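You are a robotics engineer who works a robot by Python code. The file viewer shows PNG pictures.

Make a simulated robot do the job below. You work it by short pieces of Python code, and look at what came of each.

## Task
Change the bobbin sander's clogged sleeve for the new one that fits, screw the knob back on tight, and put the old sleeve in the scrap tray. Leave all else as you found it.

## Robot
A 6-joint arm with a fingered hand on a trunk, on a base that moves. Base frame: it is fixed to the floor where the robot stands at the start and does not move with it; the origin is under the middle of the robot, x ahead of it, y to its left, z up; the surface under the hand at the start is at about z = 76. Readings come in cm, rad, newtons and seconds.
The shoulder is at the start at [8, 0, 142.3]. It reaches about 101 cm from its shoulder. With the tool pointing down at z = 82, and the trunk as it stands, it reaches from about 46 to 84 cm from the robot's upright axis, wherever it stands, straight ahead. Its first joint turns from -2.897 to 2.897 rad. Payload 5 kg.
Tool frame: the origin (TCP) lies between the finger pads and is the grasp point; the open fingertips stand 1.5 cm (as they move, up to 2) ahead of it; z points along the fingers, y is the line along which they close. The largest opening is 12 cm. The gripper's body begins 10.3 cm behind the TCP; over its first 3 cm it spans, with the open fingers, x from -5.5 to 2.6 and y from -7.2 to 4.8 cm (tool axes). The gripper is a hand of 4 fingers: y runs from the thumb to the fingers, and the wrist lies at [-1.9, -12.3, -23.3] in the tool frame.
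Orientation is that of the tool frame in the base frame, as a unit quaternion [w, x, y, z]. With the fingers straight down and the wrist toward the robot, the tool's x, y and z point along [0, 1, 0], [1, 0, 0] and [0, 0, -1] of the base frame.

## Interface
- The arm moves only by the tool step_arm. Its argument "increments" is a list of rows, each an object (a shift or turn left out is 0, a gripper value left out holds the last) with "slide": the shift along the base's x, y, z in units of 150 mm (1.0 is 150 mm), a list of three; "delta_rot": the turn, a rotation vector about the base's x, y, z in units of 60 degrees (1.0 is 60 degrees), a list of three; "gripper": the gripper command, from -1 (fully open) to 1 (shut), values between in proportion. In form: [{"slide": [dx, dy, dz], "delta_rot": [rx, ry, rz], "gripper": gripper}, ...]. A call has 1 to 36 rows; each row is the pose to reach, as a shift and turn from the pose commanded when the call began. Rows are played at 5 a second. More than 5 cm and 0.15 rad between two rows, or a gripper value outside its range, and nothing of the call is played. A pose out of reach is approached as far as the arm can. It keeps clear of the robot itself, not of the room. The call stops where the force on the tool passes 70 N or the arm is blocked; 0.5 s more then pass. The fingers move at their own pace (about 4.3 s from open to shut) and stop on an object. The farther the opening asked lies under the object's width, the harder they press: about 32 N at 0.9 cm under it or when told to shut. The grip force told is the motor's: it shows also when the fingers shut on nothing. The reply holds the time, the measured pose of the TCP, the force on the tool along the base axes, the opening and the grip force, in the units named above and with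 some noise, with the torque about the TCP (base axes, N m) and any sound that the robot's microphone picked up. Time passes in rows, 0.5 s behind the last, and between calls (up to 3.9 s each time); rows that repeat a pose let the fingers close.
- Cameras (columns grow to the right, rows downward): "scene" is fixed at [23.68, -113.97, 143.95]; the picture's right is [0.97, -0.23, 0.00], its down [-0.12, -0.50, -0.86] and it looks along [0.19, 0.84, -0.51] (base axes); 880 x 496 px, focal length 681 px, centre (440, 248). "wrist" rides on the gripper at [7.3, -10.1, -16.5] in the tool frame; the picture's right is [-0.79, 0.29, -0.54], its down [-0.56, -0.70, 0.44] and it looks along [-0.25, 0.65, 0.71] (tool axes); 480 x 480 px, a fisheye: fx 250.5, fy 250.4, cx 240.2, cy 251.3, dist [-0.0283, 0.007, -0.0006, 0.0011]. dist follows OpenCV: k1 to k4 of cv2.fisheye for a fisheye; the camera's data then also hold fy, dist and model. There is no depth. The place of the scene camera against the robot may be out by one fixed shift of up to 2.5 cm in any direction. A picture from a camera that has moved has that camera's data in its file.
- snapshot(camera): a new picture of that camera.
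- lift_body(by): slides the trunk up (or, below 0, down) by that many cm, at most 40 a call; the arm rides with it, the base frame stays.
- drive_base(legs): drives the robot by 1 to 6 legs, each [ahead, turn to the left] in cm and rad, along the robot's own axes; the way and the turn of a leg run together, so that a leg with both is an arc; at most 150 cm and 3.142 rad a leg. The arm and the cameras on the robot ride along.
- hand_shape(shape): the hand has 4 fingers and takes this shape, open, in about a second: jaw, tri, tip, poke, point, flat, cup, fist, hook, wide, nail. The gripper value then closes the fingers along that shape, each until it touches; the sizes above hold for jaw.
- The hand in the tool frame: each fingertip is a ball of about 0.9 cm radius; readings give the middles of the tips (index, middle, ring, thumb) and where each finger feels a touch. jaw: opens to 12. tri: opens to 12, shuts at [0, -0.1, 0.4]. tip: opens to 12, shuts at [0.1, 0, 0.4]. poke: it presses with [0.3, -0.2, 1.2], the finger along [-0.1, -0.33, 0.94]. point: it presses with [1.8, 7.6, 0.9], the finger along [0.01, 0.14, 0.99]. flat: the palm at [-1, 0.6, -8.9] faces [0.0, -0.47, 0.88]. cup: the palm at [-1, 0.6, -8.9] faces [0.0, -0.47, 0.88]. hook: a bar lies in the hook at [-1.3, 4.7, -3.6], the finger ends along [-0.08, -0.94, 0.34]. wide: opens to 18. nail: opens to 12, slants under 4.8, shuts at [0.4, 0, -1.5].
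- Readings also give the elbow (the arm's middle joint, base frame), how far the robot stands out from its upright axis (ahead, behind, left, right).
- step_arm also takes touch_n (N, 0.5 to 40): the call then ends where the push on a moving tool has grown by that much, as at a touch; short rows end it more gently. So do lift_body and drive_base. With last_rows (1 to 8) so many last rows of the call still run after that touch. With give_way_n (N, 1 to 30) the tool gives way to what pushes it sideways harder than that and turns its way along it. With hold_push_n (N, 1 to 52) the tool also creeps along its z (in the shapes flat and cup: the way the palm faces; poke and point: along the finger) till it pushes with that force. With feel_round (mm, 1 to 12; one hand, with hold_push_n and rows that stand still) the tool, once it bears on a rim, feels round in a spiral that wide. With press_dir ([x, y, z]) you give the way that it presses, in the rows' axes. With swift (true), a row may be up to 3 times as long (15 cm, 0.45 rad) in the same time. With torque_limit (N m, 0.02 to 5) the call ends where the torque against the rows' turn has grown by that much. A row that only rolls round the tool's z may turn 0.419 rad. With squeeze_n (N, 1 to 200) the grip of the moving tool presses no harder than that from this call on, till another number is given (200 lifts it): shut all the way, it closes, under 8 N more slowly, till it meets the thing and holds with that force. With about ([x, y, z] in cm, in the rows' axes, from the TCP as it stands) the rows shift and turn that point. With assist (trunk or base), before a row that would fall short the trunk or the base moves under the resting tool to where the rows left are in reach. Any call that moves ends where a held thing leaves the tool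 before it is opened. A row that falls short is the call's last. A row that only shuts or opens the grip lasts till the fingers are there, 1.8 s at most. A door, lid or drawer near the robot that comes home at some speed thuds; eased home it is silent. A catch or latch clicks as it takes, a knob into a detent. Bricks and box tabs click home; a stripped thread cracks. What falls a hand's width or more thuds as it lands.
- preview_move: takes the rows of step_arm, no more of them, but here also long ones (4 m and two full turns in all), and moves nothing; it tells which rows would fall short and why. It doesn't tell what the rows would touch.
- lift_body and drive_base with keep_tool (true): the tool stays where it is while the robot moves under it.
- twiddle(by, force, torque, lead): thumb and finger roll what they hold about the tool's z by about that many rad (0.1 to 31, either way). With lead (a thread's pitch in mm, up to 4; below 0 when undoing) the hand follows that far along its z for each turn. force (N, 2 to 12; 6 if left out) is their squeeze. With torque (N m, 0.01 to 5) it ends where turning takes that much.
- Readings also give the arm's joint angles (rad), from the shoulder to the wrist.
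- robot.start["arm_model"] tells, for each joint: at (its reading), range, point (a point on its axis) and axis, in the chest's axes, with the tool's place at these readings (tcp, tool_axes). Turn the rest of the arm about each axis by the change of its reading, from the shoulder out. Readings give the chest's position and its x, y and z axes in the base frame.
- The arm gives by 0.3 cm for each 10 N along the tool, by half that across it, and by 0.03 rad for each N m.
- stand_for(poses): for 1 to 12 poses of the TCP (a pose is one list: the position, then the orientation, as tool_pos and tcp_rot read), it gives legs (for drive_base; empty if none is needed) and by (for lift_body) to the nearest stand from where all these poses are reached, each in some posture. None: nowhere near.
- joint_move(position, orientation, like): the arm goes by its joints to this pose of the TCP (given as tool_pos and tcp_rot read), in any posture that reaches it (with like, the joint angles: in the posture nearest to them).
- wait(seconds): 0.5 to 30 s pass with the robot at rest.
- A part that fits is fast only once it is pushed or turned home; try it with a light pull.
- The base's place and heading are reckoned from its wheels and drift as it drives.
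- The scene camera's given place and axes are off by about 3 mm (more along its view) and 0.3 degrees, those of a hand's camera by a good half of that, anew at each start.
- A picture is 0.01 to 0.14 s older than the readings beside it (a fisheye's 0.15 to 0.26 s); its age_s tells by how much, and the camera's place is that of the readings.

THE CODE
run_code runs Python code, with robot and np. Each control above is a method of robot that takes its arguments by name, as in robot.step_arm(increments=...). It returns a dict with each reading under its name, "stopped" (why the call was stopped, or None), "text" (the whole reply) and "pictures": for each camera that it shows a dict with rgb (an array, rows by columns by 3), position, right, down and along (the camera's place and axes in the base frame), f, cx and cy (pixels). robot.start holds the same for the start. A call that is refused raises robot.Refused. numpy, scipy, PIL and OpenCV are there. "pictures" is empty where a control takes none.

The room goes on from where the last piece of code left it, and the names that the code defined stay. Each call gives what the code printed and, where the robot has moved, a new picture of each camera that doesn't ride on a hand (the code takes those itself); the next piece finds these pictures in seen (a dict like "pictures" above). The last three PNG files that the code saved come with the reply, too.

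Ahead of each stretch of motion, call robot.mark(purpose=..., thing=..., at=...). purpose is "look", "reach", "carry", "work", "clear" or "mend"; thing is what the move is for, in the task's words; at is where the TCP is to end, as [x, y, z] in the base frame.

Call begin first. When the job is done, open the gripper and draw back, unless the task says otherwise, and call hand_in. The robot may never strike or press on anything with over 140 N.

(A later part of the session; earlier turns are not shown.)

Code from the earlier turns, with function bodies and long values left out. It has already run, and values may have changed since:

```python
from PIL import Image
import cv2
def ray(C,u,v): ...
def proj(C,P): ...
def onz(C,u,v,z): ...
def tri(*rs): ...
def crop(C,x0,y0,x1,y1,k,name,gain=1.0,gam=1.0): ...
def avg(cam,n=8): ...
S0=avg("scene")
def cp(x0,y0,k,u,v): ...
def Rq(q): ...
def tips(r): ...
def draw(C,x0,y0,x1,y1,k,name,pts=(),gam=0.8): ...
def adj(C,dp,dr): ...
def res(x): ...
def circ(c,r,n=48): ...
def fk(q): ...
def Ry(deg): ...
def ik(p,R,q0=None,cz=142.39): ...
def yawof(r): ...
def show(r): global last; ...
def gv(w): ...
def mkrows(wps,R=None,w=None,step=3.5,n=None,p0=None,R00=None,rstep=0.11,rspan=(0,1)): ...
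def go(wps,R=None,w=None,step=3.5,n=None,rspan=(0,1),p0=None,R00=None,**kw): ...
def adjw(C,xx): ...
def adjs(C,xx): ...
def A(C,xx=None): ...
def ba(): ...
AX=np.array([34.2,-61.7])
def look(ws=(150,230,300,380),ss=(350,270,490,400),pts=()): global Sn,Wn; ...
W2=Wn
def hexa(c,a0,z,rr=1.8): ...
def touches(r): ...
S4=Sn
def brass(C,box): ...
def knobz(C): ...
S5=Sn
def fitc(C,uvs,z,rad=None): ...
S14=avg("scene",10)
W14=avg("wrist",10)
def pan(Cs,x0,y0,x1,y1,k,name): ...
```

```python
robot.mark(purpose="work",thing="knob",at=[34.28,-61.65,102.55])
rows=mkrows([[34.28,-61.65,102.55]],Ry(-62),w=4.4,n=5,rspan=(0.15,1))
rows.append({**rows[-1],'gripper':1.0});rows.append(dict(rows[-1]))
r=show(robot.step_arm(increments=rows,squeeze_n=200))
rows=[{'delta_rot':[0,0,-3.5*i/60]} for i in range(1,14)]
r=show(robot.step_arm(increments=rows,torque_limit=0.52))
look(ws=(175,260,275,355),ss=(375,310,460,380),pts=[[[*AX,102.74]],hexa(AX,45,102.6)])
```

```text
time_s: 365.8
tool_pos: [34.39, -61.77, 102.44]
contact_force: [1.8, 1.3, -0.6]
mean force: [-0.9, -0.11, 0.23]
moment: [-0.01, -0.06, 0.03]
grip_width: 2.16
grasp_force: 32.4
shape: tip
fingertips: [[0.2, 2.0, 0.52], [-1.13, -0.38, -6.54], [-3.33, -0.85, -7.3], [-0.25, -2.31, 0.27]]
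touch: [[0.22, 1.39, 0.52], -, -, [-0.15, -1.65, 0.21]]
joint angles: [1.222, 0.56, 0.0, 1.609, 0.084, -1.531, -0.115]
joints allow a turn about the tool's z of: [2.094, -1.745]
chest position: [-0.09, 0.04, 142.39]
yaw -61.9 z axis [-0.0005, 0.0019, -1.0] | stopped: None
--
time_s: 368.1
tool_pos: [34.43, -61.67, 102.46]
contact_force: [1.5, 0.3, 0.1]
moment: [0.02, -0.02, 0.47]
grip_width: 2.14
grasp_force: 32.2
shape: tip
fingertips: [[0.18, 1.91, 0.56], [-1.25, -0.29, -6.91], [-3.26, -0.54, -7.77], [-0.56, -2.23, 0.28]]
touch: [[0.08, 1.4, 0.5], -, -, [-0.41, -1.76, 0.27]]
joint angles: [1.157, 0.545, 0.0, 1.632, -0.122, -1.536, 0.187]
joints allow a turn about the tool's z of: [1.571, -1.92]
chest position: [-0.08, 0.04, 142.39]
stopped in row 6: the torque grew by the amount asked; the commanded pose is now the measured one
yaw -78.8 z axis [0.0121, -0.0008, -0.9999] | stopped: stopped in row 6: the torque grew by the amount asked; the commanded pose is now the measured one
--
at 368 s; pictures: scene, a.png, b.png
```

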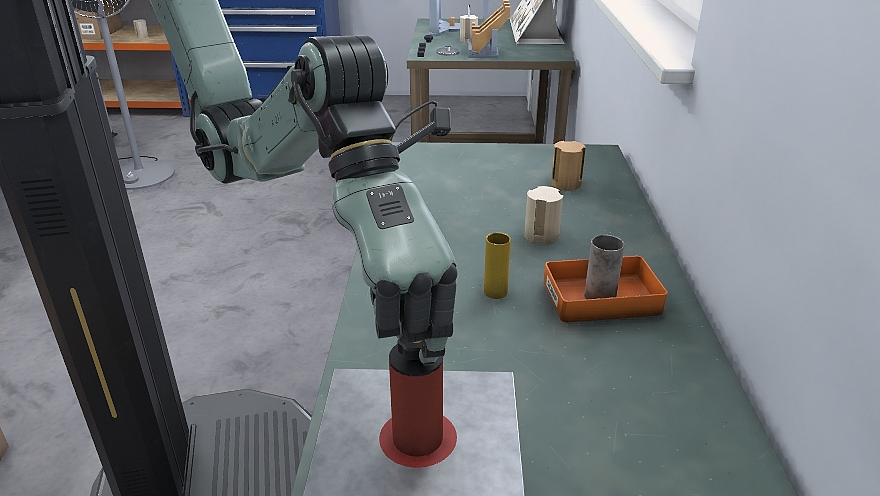

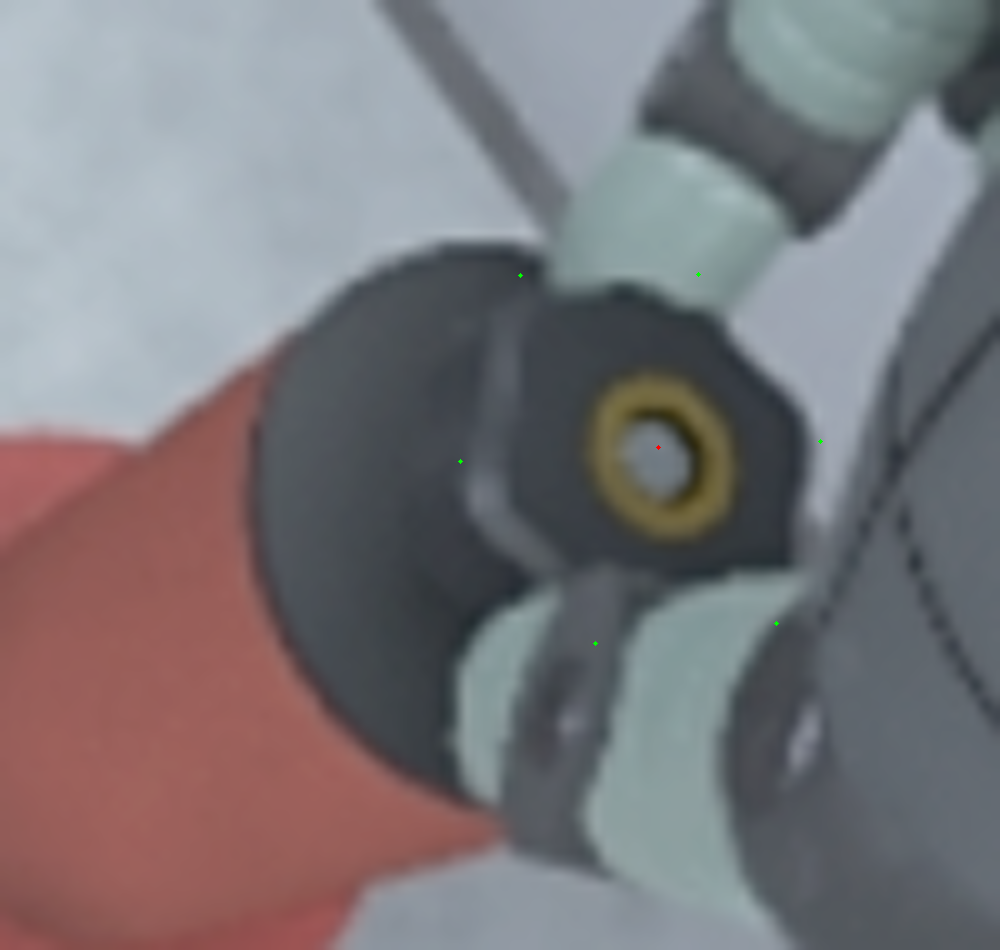

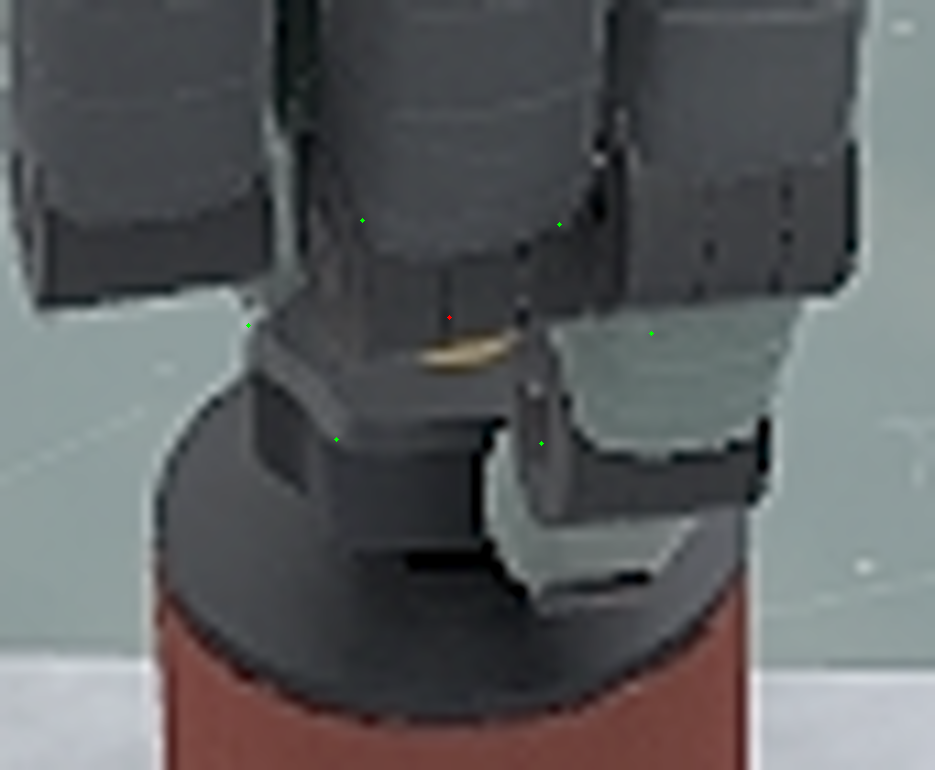

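```python
robot.mark(purpose="clear",thing="knob",at=[38,-54,118])
r=show(robot.step_arm(increments=[{'gripper':gv(6)}]))
r=go([[34.5,-61.5,108],[38,-54,118]],Ry(-55),w=12,step=3,rspan=(0.3,1))
Sn=avg("scene",8)
pan([S0,Sn],370,315,470,475,6,"a.png")
pan([S0,Sn],400,120,700,340,3,"b.png")
print(knobz(S0),knobz(Sn))
```

```text
time_s: 369.9
tool_pos: [34.46, -61.74, 102.54]
contact_force: [0.0, -0.7, -0.2]
mean force: [0.21, -0.18, -0.38]
moment: [-0.01, -0.03, 0.03]
grip_width: 6.05
grasp_force: 0.1
shape: tip
fingertips: [[0.08, 3.93, 0.54], [-1.23, -0.37, -5.59], [-3.26, -0.91, -6.67], [0.01, -4.06, 0.41]]
joint angles: [1.154, 0.545, 0.0, 1.634, -0.134, -1.539, 0.201]
joints allow a turn about the tool's z of: [1.571, -1.92]
chest position: [-0.08, 0.06, 142.39]
yaw -79.6 z axis [0.0101, -0.0011, -0.9999] | stopped: None
--
time_s: 372.0
tool_pos: [38.16, -53.91, 117.92]
contact_force: [-0.3, -0.6, 0.0]
moment: [0.01, 0.03, -0.01]
grip_width: 11.58
grasp_force: 0.0
shape: tip
fingertips: [[0.09, 6.29, 0.48], [-1.23, -0.37, -5.59], [-3.26, -0.91, -6.67], [0.05, -6.99, 0.2]]
joint angles: [1.127, 0.703, 0.0, 1.913, 0.106, -1.97, -0.089]
joints allow a turn about the tool's z of: [0.524, -0.524]
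chest position: [-0.07, 0.08, 142.39]
yaw -55.1 z axis [0.0012, -0.0038, -1.0] | stopped: None
--
[ 34.19 -61.69 102.74] [ 34.19 -61.69 102.74]
at 372 s; pictures: scene, a.png, b.png
```

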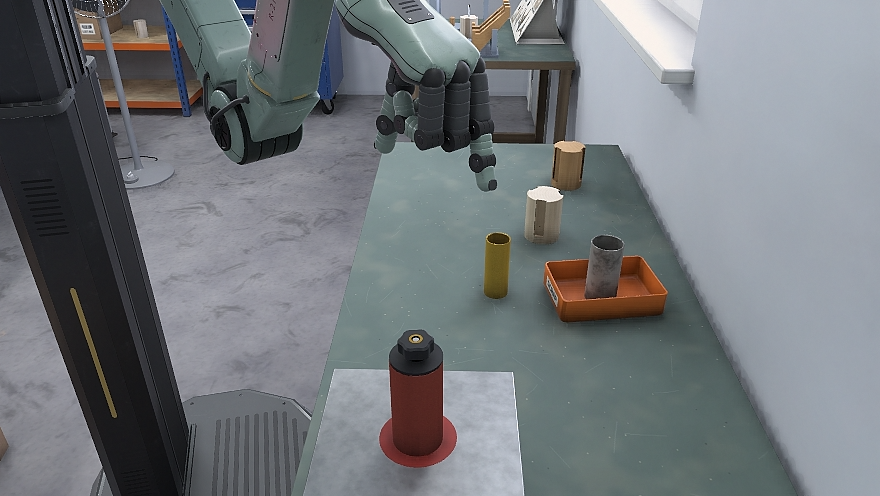

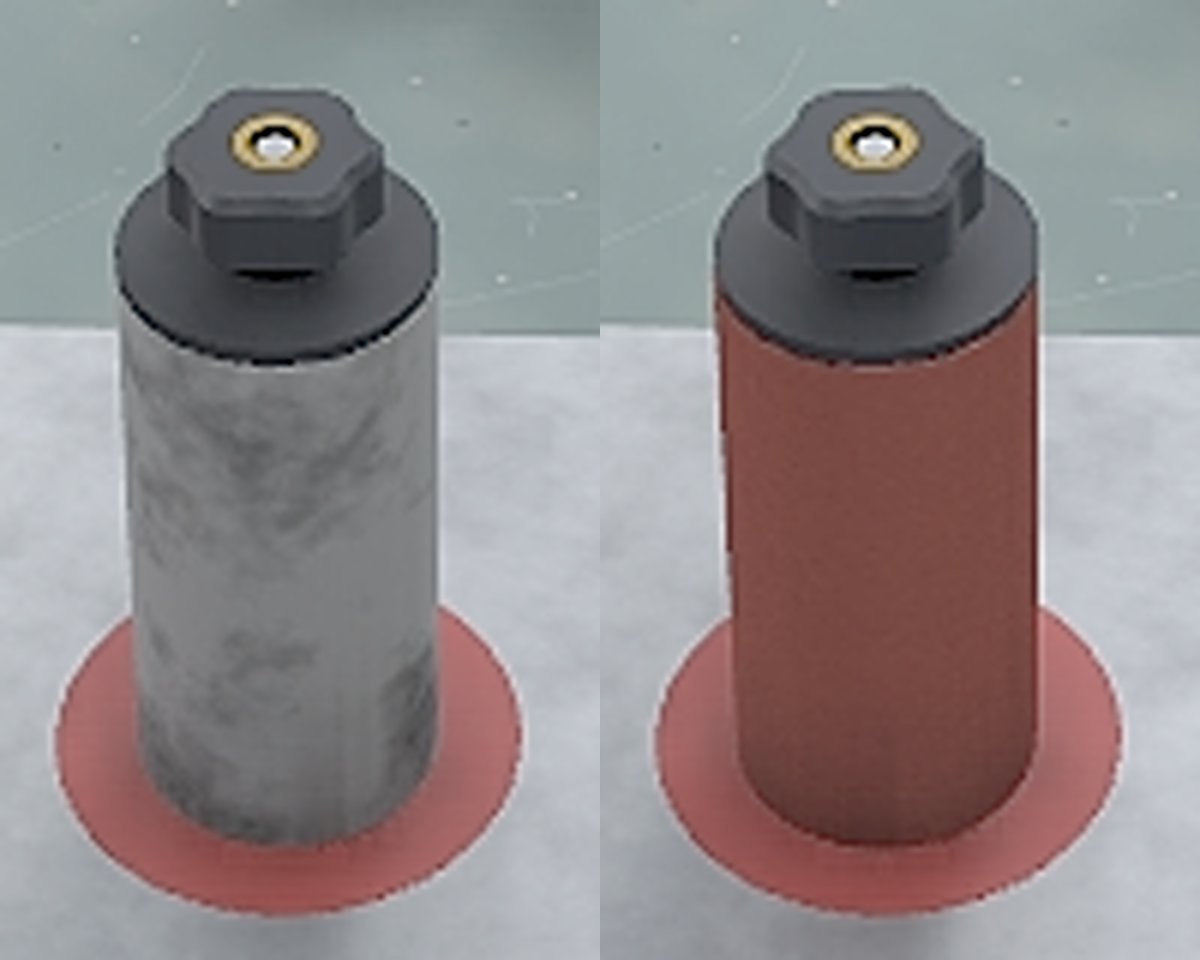

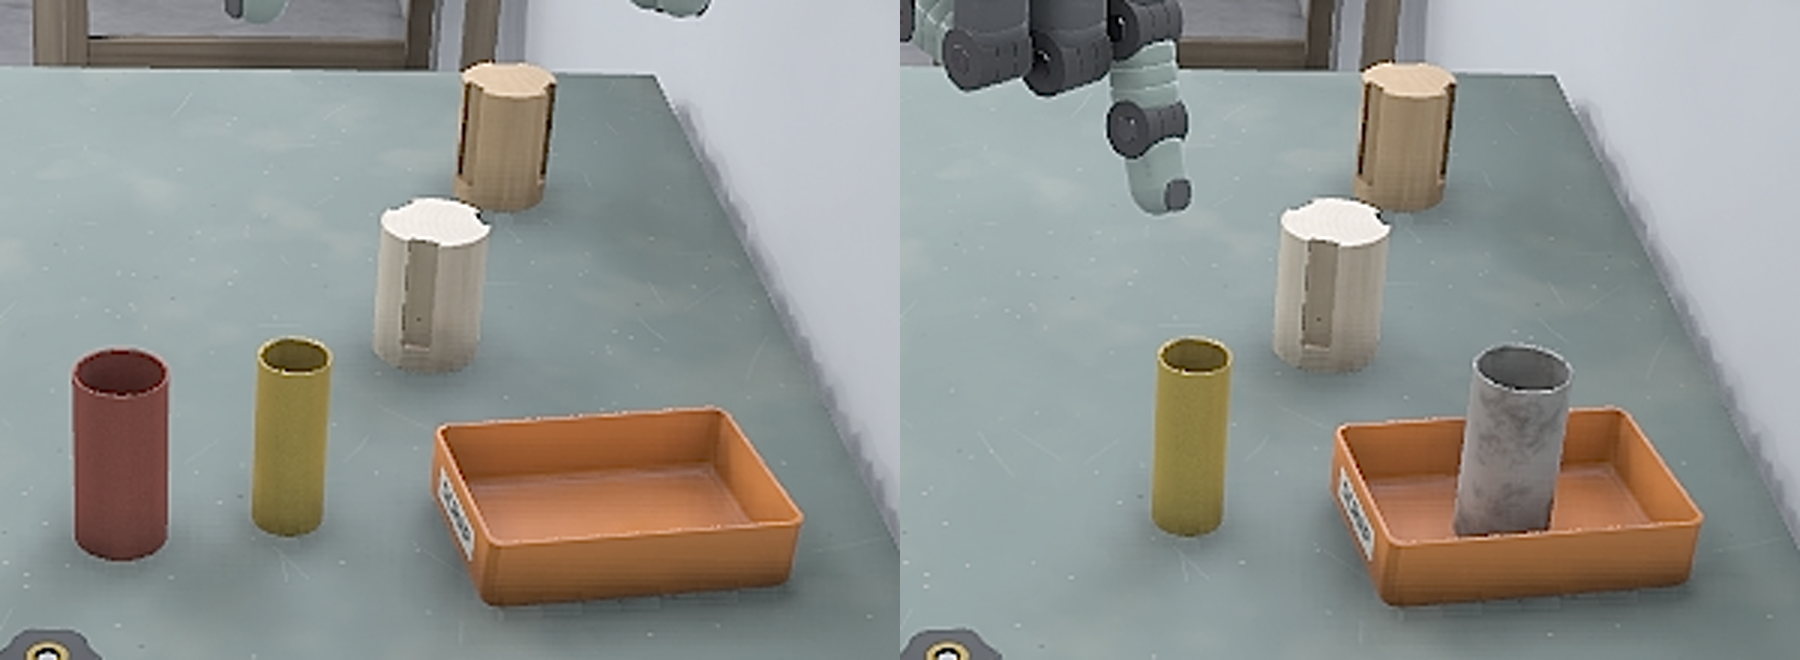

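Request:
hand_in()

```text
Handed in.
```

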